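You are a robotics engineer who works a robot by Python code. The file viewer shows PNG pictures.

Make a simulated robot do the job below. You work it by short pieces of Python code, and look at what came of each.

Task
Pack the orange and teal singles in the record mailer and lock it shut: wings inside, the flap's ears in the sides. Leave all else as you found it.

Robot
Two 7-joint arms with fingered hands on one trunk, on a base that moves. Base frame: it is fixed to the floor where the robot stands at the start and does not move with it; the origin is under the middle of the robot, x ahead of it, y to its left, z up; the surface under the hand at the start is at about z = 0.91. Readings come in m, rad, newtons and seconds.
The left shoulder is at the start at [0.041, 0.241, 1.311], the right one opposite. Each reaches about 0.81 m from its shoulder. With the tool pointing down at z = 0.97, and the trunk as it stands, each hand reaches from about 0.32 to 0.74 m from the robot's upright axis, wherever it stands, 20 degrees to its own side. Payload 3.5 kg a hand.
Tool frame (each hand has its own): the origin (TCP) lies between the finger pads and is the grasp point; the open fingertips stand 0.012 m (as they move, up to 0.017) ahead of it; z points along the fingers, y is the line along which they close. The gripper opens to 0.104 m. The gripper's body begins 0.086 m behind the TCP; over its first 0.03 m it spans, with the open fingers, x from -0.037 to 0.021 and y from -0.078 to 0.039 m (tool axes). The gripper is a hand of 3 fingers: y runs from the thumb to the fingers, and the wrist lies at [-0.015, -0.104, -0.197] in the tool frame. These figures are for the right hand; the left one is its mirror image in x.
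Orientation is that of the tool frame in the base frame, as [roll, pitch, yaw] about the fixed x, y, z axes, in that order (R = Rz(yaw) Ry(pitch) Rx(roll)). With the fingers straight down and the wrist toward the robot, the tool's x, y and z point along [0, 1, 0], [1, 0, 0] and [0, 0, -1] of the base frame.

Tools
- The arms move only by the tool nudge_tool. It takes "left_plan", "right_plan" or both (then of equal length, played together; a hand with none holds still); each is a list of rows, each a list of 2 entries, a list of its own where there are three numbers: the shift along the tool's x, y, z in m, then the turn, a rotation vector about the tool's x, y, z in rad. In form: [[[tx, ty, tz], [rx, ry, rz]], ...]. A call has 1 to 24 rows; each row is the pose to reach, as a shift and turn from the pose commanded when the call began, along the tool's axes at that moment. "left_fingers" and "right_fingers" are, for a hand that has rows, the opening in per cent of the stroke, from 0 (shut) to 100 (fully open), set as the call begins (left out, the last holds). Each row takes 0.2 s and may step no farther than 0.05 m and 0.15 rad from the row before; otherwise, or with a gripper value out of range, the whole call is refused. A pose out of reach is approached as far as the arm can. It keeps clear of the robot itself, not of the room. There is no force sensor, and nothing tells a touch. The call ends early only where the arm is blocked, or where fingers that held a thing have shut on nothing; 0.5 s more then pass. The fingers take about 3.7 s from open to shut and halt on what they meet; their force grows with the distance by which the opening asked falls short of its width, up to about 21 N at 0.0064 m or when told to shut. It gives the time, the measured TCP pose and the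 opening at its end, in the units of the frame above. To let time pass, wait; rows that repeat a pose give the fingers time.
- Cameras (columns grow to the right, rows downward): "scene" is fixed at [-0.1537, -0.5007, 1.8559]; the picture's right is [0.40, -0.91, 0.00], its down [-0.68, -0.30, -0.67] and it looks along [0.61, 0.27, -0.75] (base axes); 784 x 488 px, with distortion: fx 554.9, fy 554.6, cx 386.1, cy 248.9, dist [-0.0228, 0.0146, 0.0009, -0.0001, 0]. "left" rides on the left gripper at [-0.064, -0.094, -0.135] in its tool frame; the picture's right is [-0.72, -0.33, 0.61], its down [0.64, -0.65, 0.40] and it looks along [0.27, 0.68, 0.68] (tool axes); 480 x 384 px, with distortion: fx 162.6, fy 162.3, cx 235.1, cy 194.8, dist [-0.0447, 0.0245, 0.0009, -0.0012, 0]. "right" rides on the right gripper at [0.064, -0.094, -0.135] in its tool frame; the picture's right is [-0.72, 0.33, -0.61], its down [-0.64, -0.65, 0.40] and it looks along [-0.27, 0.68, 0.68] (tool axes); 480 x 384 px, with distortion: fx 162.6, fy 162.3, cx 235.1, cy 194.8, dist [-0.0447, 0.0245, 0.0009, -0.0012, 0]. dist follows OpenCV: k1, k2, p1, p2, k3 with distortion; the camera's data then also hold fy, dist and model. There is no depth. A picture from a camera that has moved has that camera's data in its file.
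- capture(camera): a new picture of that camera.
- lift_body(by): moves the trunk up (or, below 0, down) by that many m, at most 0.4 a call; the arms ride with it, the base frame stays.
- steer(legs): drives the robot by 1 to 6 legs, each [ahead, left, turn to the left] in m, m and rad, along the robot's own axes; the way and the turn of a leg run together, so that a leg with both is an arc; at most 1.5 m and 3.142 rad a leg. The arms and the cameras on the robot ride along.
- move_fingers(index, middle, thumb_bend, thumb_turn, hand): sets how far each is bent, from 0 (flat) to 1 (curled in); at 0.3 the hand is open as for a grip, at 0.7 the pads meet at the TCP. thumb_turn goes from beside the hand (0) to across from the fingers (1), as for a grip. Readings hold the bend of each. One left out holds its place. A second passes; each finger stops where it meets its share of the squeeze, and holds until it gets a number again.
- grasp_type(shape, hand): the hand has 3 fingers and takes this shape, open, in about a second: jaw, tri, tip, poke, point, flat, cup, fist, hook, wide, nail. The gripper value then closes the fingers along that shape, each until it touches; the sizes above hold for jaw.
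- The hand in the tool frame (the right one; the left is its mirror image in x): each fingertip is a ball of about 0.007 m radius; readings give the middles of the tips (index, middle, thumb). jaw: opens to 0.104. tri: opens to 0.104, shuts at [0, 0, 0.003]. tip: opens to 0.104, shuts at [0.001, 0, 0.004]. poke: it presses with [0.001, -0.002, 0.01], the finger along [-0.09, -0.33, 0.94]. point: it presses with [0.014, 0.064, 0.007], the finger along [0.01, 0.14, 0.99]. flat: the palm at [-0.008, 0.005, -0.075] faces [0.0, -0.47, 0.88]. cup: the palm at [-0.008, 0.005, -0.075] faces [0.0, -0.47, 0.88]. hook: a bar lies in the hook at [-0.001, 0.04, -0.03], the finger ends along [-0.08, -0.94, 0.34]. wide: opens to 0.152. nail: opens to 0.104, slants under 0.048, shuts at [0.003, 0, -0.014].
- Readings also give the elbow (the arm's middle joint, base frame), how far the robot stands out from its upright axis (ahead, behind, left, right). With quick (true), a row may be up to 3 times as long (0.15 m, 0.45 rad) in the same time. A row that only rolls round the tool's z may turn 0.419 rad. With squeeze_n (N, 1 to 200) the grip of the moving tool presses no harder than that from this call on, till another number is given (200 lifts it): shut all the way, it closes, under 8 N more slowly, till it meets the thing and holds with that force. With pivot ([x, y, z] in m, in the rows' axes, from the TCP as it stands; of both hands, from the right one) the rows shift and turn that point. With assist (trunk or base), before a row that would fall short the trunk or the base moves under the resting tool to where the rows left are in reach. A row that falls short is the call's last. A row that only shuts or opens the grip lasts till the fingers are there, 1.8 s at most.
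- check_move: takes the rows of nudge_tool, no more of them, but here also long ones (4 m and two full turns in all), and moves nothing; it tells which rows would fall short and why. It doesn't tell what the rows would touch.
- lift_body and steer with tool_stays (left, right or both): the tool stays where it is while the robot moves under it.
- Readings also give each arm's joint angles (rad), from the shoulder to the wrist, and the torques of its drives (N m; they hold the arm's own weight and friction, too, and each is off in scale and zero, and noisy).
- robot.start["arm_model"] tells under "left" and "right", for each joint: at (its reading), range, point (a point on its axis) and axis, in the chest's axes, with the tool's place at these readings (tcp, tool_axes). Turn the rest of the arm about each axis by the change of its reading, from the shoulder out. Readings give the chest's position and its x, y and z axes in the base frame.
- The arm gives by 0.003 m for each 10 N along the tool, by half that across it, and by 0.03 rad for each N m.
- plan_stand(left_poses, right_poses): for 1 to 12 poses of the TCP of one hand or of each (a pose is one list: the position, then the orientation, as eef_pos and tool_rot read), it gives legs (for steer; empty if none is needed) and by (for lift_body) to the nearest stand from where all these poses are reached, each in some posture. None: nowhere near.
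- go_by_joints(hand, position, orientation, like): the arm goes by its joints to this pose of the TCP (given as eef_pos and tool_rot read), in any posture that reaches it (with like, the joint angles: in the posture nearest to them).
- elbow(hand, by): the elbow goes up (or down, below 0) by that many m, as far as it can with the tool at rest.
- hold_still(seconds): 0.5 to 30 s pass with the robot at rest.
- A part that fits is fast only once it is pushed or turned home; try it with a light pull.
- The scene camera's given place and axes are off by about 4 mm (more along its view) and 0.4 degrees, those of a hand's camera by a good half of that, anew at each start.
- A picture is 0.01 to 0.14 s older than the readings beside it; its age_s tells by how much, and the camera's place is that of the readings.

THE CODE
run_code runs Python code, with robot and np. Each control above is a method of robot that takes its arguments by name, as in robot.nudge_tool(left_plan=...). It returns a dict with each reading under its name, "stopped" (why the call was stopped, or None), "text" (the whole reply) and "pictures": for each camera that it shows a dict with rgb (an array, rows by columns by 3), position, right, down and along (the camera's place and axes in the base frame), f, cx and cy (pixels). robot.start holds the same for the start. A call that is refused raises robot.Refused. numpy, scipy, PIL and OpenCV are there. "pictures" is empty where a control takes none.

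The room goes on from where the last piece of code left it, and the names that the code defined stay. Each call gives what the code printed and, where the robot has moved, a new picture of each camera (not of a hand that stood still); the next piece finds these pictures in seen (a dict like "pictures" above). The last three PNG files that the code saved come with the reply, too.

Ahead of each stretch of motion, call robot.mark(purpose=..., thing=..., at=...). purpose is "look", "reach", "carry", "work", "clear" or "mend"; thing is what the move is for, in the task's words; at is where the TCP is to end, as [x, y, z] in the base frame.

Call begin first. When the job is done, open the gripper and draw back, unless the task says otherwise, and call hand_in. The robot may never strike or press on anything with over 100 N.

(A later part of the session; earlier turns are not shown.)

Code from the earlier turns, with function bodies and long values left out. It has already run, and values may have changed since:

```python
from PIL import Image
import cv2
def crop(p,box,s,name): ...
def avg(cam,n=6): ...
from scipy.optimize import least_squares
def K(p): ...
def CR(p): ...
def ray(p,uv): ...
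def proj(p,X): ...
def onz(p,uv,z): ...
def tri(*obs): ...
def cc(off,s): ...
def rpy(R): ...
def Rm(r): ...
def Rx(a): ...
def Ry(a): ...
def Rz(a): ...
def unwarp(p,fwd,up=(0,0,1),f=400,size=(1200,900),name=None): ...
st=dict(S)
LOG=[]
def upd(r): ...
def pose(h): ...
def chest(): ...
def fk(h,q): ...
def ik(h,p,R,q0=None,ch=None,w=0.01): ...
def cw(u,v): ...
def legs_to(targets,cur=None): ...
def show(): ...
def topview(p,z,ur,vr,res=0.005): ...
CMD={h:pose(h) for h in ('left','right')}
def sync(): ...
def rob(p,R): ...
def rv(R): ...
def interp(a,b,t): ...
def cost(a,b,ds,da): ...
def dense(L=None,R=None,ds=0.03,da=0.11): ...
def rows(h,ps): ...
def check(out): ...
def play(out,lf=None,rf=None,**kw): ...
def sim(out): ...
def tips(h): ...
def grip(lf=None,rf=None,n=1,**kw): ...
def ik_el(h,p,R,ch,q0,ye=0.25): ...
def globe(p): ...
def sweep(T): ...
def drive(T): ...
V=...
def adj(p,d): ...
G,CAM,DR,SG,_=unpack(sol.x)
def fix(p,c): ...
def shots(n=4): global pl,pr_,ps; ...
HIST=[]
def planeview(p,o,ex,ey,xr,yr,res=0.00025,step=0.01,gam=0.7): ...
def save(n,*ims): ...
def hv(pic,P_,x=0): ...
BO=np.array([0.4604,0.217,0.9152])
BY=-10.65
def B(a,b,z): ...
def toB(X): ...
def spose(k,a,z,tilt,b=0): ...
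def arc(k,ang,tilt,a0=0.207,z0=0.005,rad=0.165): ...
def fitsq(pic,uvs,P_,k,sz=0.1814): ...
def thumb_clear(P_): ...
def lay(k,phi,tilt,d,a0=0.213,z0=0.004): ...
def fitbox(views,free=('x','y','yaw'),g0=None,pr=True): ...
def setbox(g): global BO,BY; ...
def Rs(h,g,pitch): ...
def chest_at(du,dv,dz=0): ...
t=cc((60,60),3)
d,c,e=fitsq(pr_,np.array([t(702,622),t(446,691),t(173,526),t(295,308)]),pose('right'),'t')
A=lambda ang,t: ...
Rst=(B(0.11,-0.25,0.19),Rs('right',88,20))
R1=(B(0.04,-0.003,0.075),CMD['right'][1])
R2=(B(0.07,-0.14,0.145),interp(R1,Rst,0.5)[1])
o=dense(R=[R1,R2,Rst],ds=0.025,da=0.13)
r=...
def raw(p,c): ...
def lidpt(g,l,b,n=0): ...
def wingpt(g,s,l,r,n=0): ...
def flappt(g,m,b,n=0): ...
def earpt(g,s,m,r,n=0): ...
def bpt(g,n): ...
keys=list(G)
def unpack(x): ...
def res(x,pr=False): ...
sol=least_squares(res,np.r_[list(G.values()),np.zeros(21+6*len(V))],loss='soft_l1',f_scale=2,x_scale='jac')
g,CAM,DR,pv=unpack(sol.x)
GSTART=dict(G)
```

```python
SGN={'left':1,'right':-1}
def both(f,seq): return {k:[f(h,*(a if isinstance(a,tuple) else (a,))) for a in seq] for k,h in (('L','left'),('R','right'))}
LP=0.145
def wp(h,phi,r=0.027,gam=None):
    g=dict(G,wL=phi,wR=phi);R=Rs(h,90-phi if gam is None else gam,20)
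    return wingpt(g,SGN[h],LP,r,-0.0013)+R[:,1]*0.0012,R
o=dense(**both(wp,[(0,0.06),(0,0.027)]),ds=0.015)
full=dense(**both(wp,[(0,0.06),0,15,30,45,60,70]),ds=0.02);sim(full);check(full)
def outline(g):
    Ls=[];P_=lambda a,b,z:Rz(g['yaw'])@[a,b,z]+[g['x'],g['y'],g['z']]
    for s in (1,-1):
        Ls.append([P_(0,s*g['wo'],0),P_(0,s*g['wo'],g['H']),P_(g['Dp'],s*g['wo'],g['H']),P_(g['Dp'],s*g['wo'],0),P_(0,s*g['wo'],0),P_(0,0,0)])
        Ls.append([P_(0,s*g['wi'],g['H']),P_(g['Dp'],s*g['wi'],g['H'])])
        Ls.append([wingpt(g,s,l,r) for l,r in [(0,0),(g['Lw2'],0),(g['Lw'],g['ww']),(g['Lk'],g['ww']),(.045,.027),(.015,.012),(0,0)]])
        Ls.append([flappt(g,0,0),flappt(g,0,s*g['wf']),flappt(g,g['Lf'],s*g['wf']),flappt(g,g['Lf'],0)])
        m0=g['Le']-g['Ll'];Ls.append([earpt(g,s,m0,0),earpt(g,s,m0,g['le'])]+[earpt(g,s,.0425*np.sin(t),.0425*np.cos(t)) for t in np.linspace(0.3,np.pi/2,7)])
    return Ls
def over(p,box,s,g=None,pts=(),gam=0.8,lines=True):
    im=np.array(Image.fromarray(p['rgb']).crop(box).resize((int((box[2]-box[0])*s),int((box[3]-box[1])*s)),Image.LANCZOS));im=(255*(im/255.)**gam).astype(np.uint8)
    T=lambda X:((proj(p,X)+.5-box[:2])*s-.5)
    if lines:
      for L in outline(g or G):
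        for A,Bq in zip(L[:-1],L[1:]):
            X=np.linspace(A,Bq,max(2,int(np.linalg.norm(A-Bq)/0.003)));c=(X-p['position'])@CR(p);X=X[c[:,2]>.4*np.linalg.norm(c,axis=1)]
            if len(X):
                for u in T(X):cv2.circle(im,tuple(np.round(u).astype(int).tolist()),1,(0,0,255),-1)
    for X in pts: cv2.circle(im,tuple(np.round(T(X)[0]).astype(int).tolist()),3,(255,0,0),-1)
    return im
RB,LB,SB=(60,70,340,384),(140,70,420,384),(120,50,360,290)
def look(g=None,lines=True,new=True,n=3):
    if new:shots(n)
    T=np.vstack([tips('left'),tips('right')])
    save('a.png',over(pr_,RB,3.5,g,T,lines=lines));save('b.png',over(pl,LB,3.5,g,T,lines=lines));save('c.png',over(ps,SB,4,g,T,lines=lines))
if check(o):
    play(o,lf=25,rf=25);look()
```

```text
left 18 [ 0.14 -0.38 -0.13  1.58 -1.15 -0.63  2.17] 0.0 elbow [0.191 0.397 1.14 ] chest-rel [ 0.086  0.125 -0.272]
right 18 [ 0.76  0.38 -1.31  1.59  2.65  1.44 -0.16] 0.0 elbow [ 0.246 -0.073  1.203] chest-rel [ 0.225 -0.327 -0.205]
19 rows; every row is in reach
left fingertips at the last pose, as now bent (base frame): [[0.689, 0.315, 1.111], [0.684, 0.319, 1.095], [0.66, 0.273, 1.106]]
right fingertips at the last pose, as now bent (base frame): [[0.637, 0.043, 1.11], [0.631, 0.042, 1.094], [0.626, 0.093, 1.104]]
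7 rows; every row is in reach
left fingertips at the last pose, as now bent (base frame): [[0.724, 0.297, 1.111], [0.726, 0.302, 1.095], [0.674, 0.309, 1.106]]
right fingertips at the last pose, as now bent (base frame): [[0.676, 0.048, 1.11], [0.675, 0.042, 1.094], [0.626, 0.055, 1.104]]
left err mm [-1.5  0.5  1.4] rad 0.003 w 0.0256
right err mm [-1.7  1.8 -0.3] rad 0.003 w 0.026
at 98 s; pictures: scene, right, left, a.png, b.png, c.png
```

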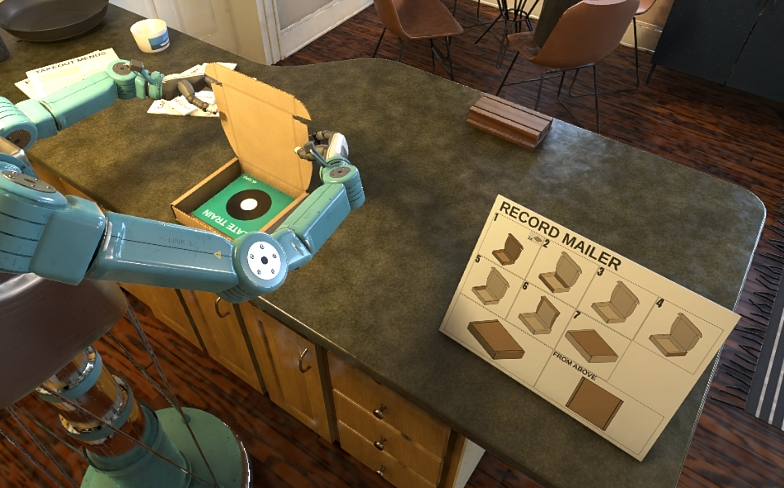

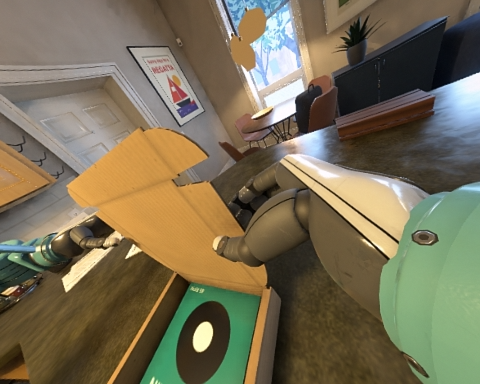

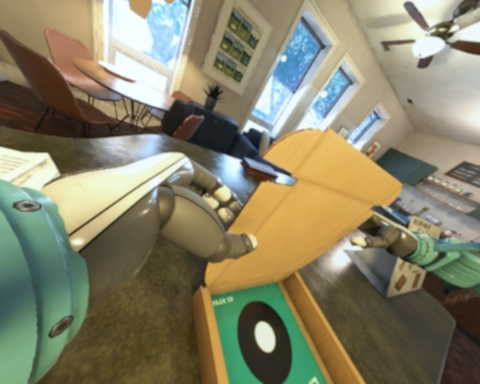

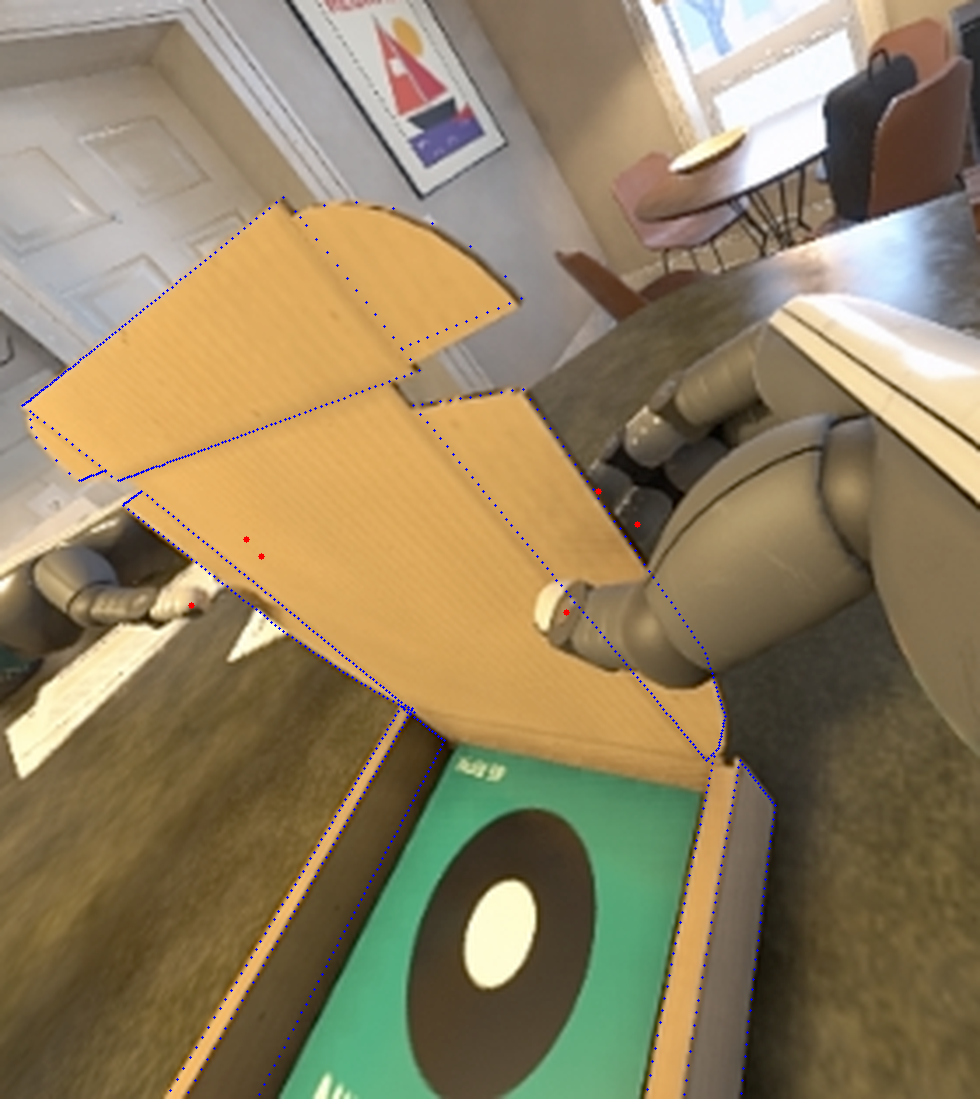

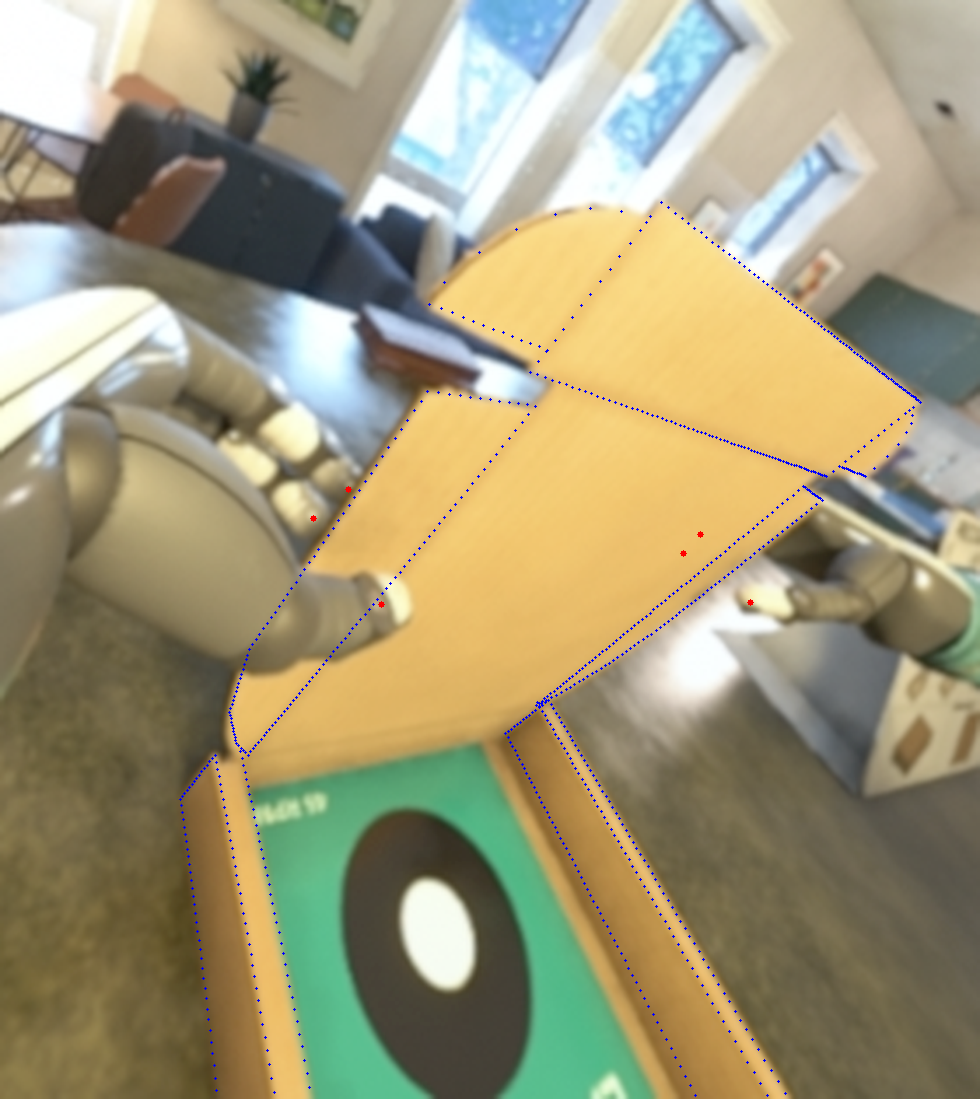

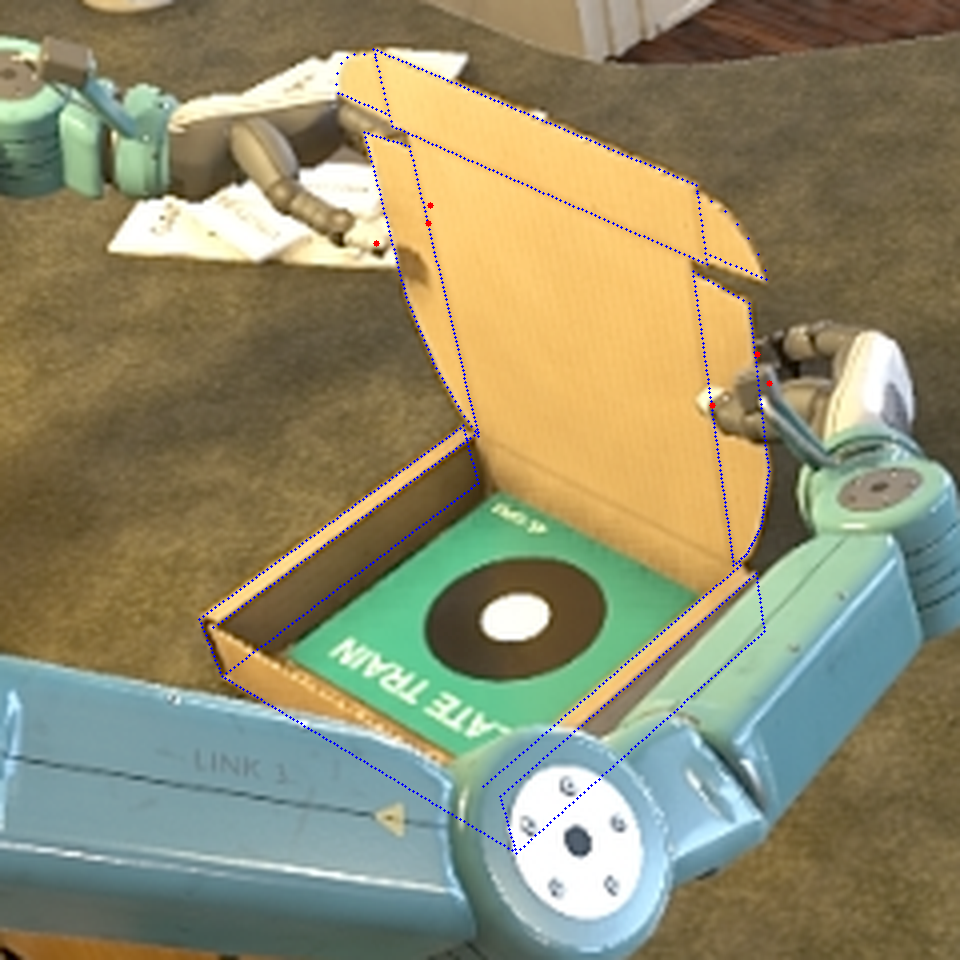

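```python
robot.mark(purpose="work",thing="mailer's wings",at=wp('right',60)[0].tolist())
grip(lf=0,rf=0,squeeze_n=12)
play(dense(**both(wp,[5,10,15,20,25,30]),da=0.09))
G.update(wL=30,wR=30);look();show()
```

```text
left err mm [-1.5  0.4  1.1] rad 0.003 w 0.0
right err mm [-1.5  2.  -0.5] rad 0.003 w 0.0
left err mm [0.9 1.  0.9] rad 0.005 w 0.0
right err mm [-0.3 -0.8 -0.7] rad 0.002 w 0.0
clock 102.0
stopped None
robot x, y, heading [0.0821, 0.2913, -0.187]
chest position [0.0882, 0.2901, 1.4142]
stands out [0.621, 0.24, 0.346, 0.494]
left [0.6876, 0.3078, 1.1069] [3.141, 1.22, 1.903] w 0.0 jaw [0.7, 0.71, 0.69, 1.0] 
  tips [[-0.0058, 0.0023, 0.0039], [0.0123, 0.0039, 0.0038], [0.0011, -0.0102, 0.0032]] 
  q [0.286, 0.175, -0.194, 1.543, 0.59, -0.511, 0.979] elbow [0.2637, 0.5512, 1.1315]
right [0.6384, 0.0509, 1.1053] [-3.142, -1.223, 0.863] w 0.0 jaw [0.69, 0.7, 0.7, 1.0] 
  tips [[0.0069, 0.003, 0.0042], [-0.0116, 0.0052, 0.0047], [-0.0006, -0.0082, 0.003]] 
  q [1.129, 0.744, -1.763, 1.543, 2.487, 0.557, 0.288] elbow [0.2407, -0.169, 1.3017]
at 102 s; pictures: scene, right, left, a.png, b.png, c.png
```

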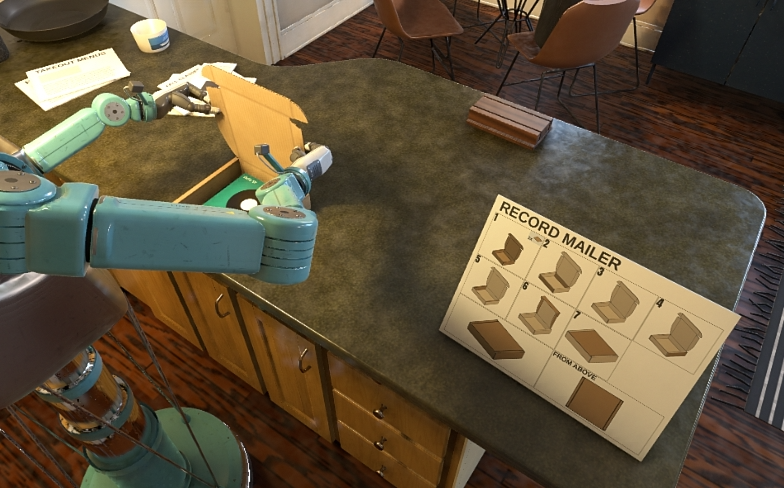

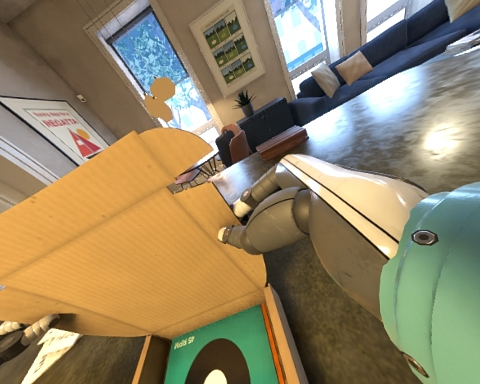

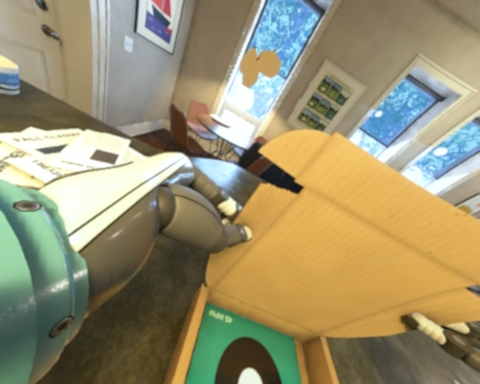

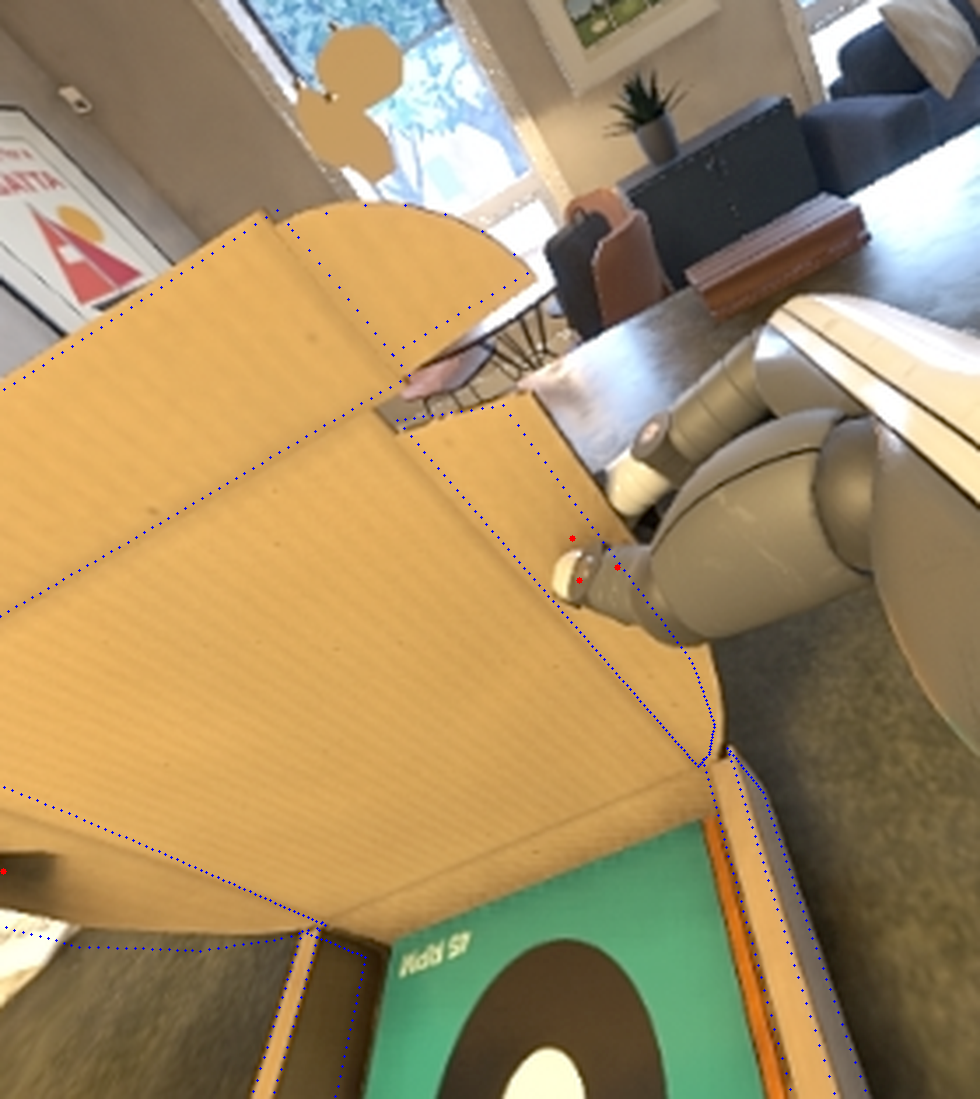

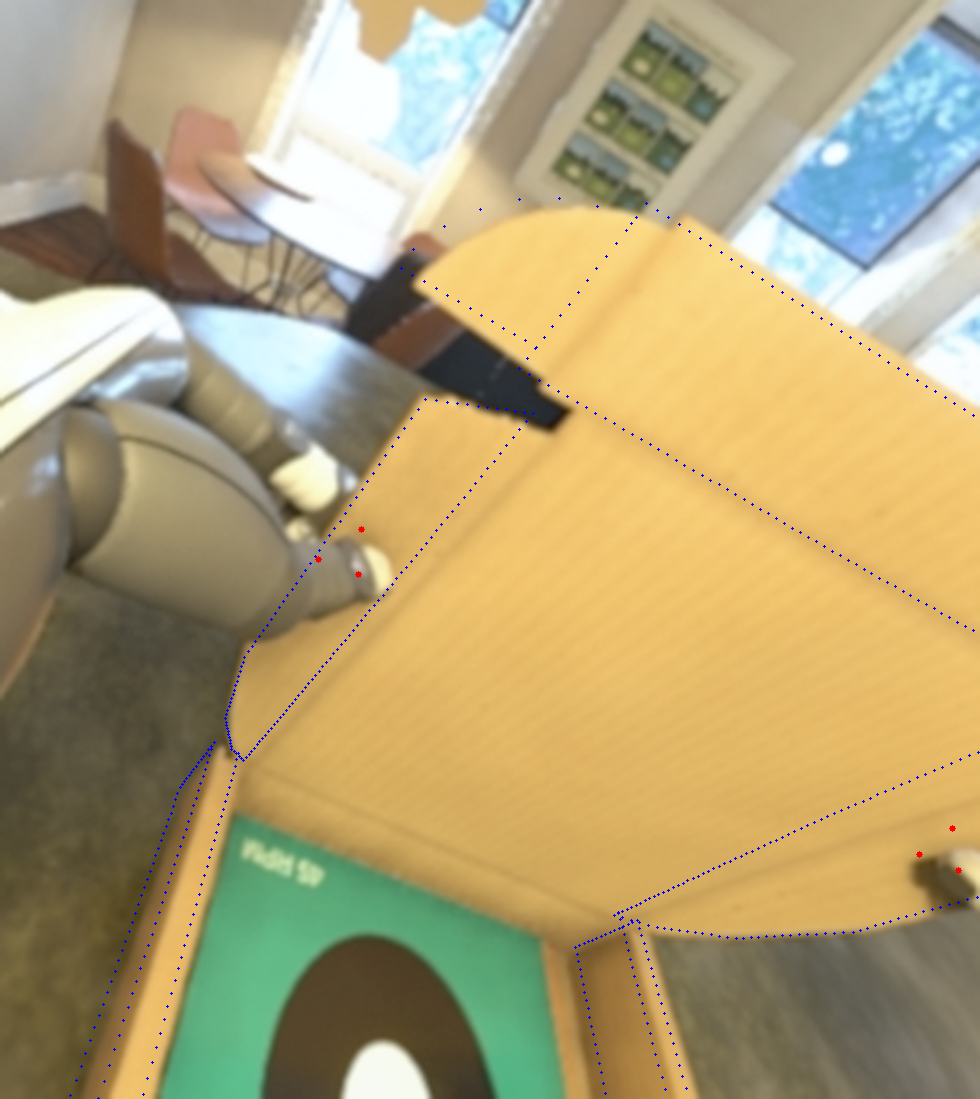

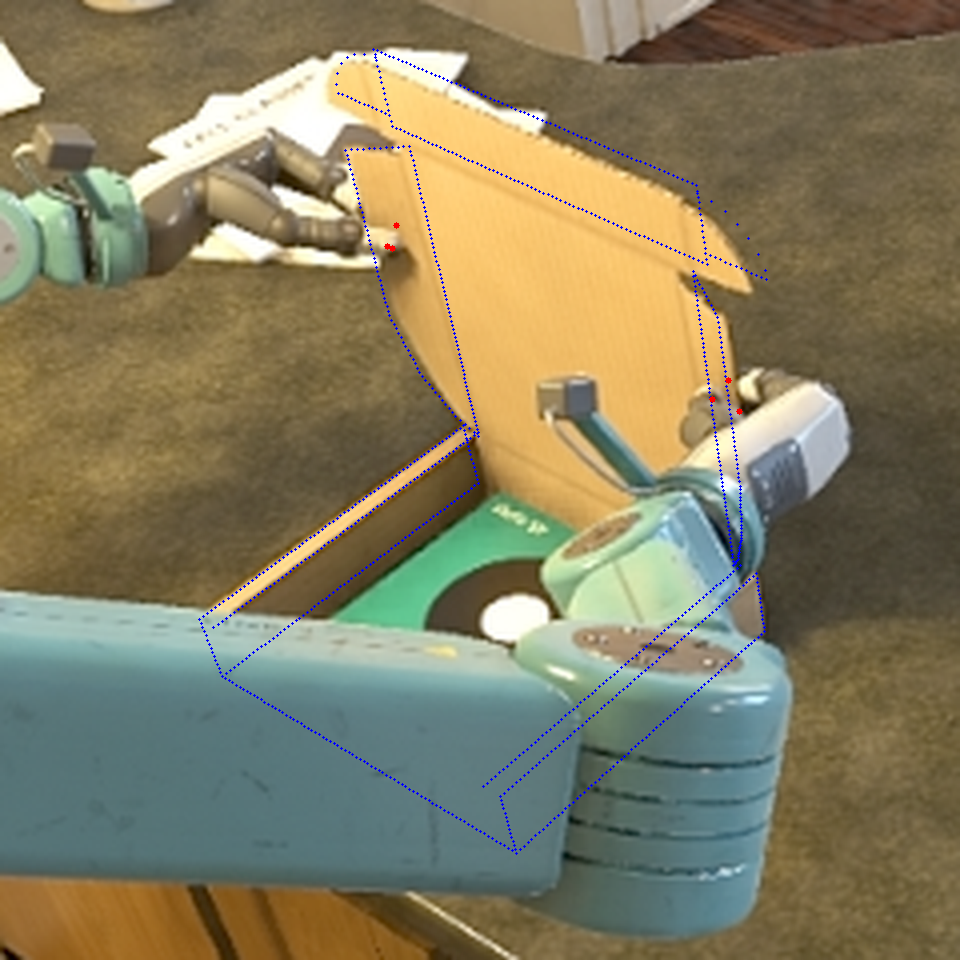

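```python
tr,tl,ts=cc(RB[:2],3.5),cc(LB[:2],3.5),cc(SB[:2],4)
def FB(R={},L={},Sv={},free=('x','y','yaw','lam','wL','wR')):
    g=fitbox([v for v in [(pr_,tr,R),(pl,tl,L),(ps,ts,Sv)] if v[2]],free);setbox(g)
    print('lid deg',np.degrees(G['lam']).round(1),'shift',((BO-[GSTART['x'],GSTART['y'],GSTART['z']])@Rz(BY)).round(4))
def inwing(h):
    s=SGN[h];o=wingpt(G,s,0,0);M=np.array([wingpt(G,s,1,0)-o,wingpt(G,s,0,1)-o,wingpt(G,s,0,0,1)-o]);return (tips(h)-o)@M.T
FB(dict(topR=(263,208),earR=(538,279),crR=(374,409),wnR=(397,435),wingR=(529,392),BtR=(731,754),BtL=(302,929)),dict(topL=(683,214),earL=(411,287),crL=(571,410),wnL=(553,432),wingL=(426,398),BtL=(219,748),BtR=(645,928)),dict(earR=(752,292),wingL=(350,151),topR=(684,196)))
print(inwing('left'),inwing('right'))
for e in LOG[-4:]: print(e['left_joint torques'],e['right_joint torques'])
```

```text
{'x': 0.462, 'y': 0.2155, 'yaw': -11.084, 'lam': 0.0311, 'wL': 14.7488, 'wR': 11.5745} res [ 0.3  1.2  0.2  0.2  0.4  0.1  0.4 -0.1  0.4  0.1  1.4 -0.7  1.3  0.7 -1.9  1.3 -0.  -0.8 -0.   0.  -1.2  0.8 -1.5  0.1  0.1 -0.1 -0.2  0.4  1.1  0.4 -1.1
 -0.2  0.   0.9]
lid deg 1.8 shift [-0.0018 -0.0015  0.    ]
[[ 0.1501  0.024  -0.0073]
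 [ 0.1332  0.0307 -0.0067]
 [ 0.1443  0.0237  0.0057]] [[ 0.1494  0.0175 -0.0066]
 [ 0.1319  0.0239 -0.0063]
 [ 0.1431  0.0176  0.0054]]
[14.83, 3.41, 2.19, 2.82, 0.68, -0.02, 0.01] [12.9, 3.61, 3.72, 3.6, 0.66, 0.02, -0.13]
[14.67, 2.33, 2.0, 3.26, 0.62, 0.09, 0.04] [12.96, 1.76, 3.11, 4.14, 0.54, 0.24, -0.07]
[15.15, 2.29, 1.99, 3.47, 0.62, 0.07, 0.07] [13.93, 2.36, 3.62, 3.52, 0.5, 0.33, -0.15]
[11.2, -0.75, 0.61, 4.23, 0.31, 0.56, 0.13] [12.55, -0.2, 5.6, 2.34, -0.61, -0.01, -0.11]
at 102 s; pictures: none, as the robot has not moved
```

```python
RC={'left':0.025,'right':0.019}
def wp2(h,phi,hand,lam=None):
    g=dict(G,wL=phi,wR=phi)
    if lam is not None:g['lam']=np.radians(lam)
    R=Rs(h,90-hand,20);return wingpt(g,SGN[h],0.143,RC[h],-0.0007)-R@[0,-0.003,0.0035],R
print([np.round(wp2(h,13,30)[0]-CMD[h][0],4) for h in SGN])
play(dense(**both(wp2,[(16,34),(21,39),(27,44),(33,49),(39,54),(45,58)]),da=0.1),lf=0,rf=0,squeeze_n=200)
G.update(wL=45,wR=45);look();show()
```

```text
[array([ 0.0011,  0.0011, -0.0011]), array([-0.    , -0.0014, -0.0011])]
left err mm [0.6 0.8 1. ] rad 0.009 w 0.0
right err mm [ 0.5 -1.   0.1] rad 0.007 w 0.0
clock 104.7
stopped None
robot x, y, heading [0.0821, 0.2914, -0.185]
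chest position [0.0879, 0.2904, 1.4146]
stands out [0.598, 0.24, 0.343, 0.443]
left [0.673, 0.3051, 1.1055] [-3.137, 1.219, 2.385] w 0.0 jaw [0.7, 0.71, 0.69, 1.0] 
  tips [[-0.0066, 0.0015, 0.0042], [0.0122, 0.0049, 0.0034], [0.0015, -0.0089, 0.003]] 
  q [0.258, 0.171, -0.534, 1.67, -0.667, -0.817, 2.316] elbow [0.2543, 0.5446, 1.1249]
right [0.6288, 0.0562, 1.1047] [-3.135, -1.222, 0.365] w 0.0 jaw [0.7, 0.7, 0.69, 1.0] 
  tips [[0.0057, 0.0021, 0.0044], [-0.0134, 0.0046, 0.0044], [-0.0007, -0.0093, 0.0037]] 
  q [1.049, 0.559, -1.717, 1.665, 2.805, 1.279, 0.089] elbow [0.2661, -0.1281, 1.2709]
at 105 s; pictures: scene, right, left, a.png, b.png, c.png
```

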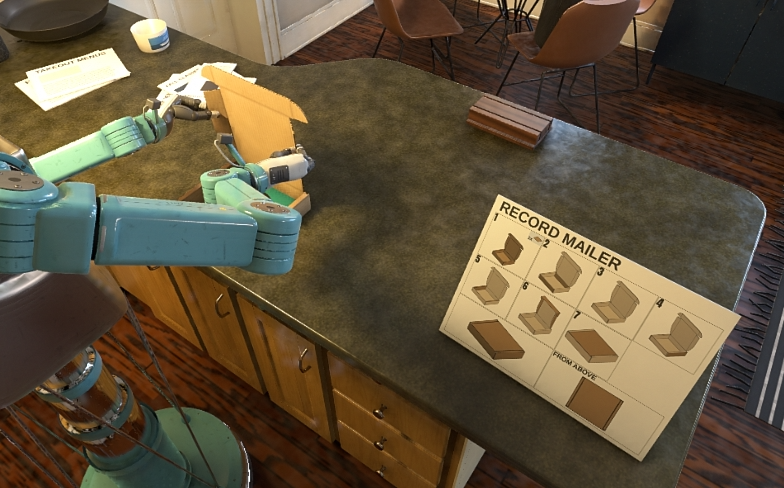

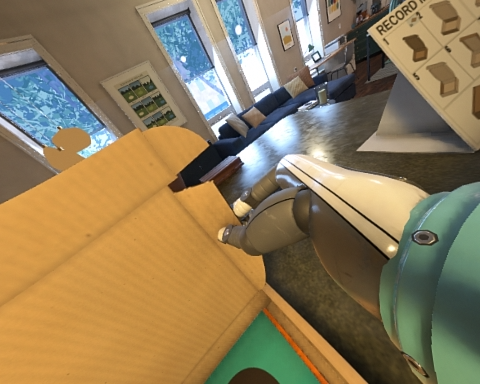

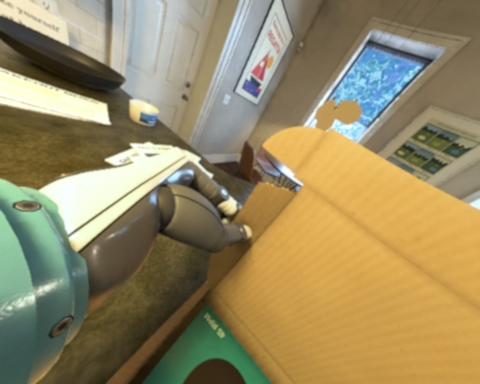

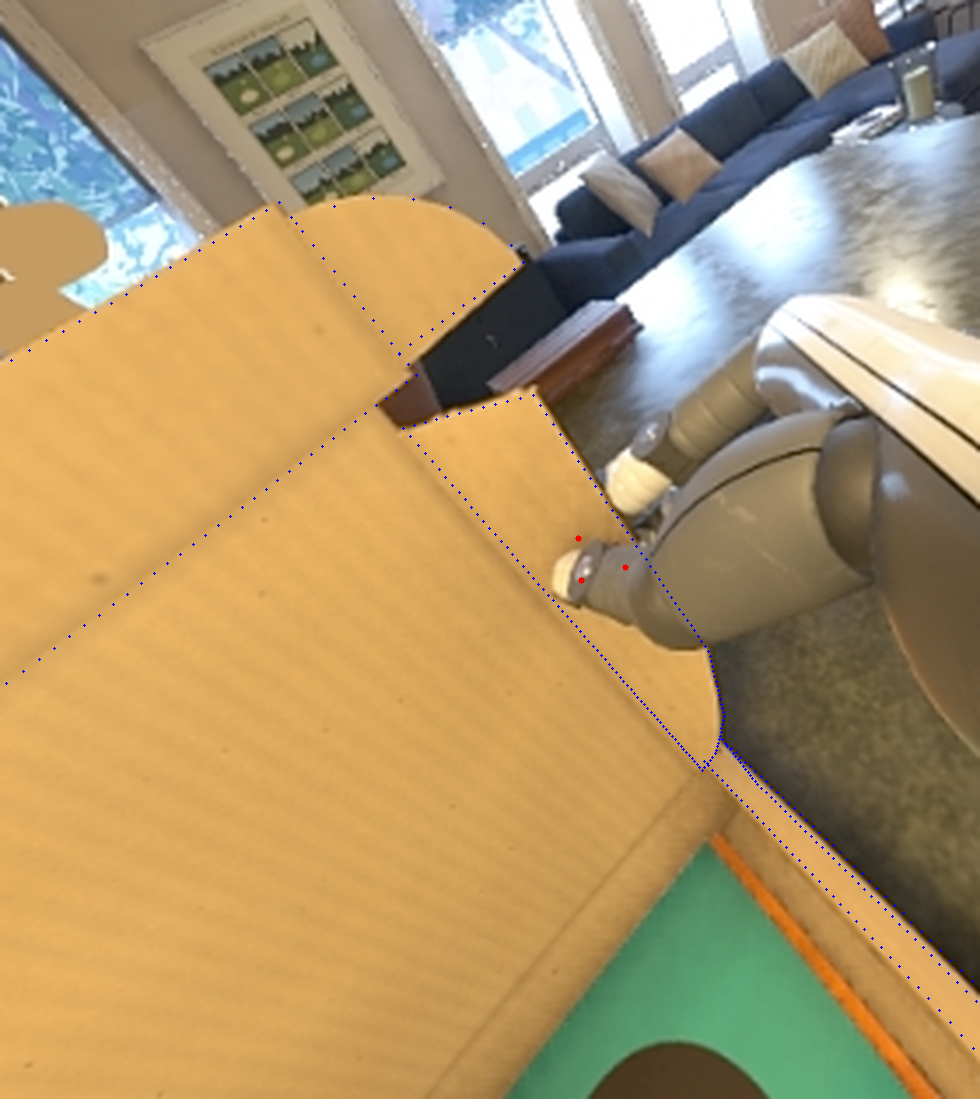

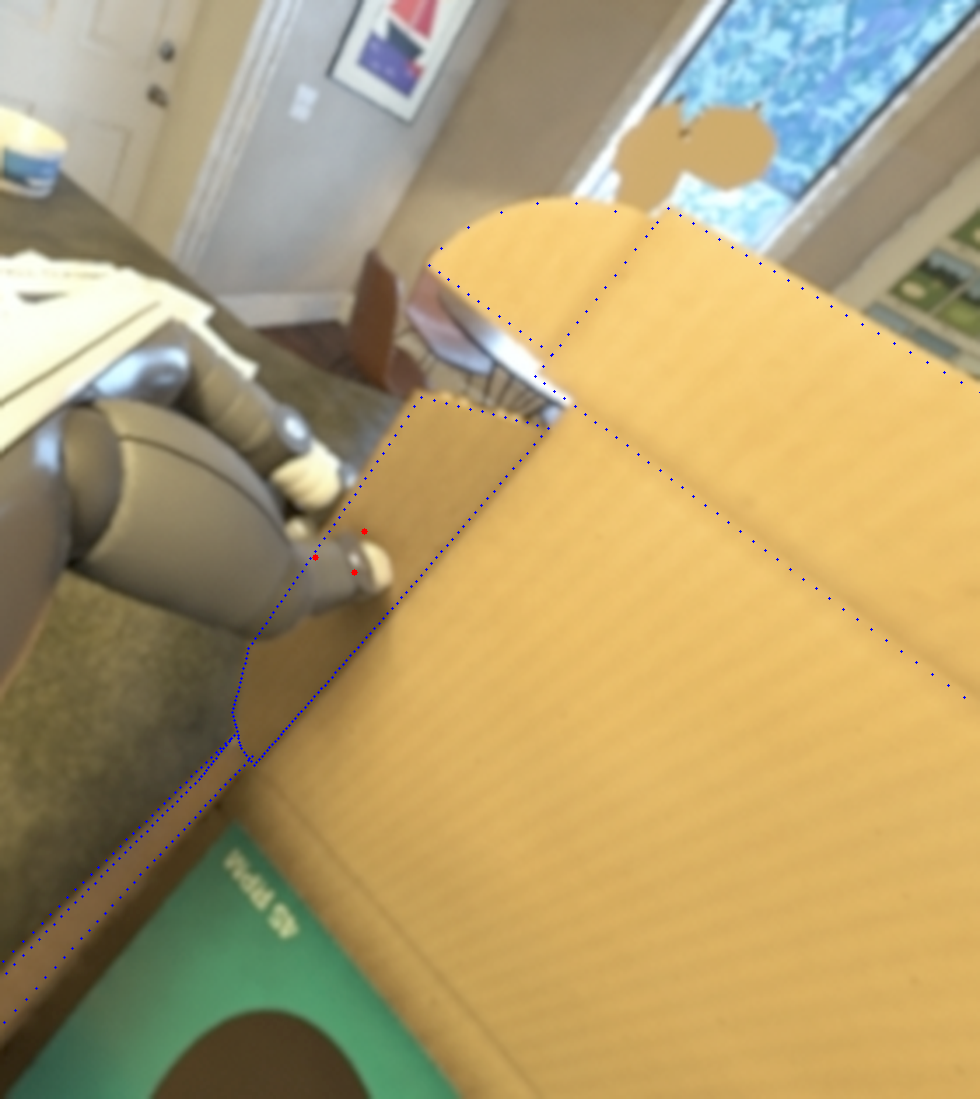

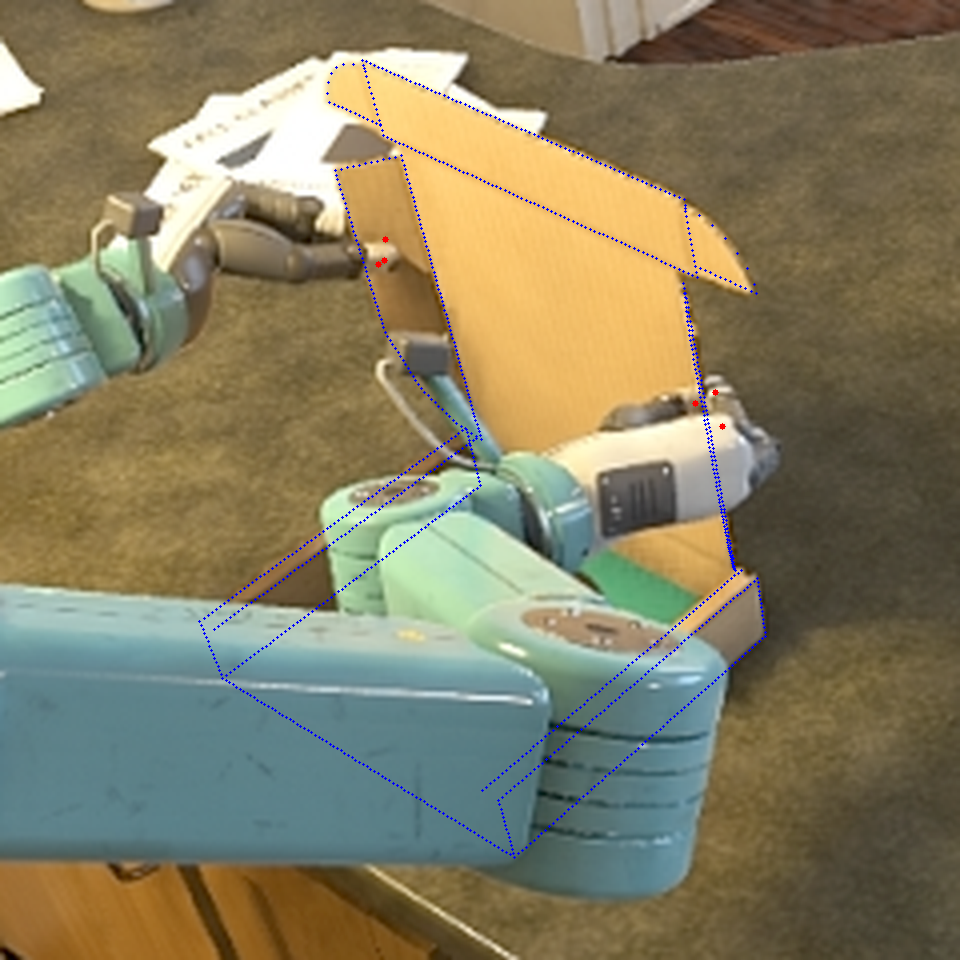

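```python
play(dense(**both(wp2,[(51,58),(57,58),(63,58),(69,58),(74,58)]),da=0.1))
for h in SGN:
    r=upd(robot.move_fingers(index=0.70,middle=0.70,thumb_bend=0.48,hand=h));print(r['stopped'],st[h+'_fingertips'],st[h+'_bend'])
G.update(wL=74,wR=74);look()
```

```text
left err mm [1.  5.3 0.8] rad 0.006 w 0.0
right err mm [ 0.1 -5.3 -1.1] rad 0.01 w 0.0
None [[-0.0031, 0.0177, 0.0069], [0.0097, 0.0031, 0.003], [0.0019, -0.0347, 0.0029]] [0.58, 0.71, 0.58, 1.0]
None [[0.0061, 0.0068, 0.0048], [-0.0113, 0.0066, 0.0047], [-0.003, -0.0372, 0.0034]] [0.7, 0.69, 0.53, 1.0]
at 109 s; pictures: scene, right, left, a.png, b.png, c.png
```

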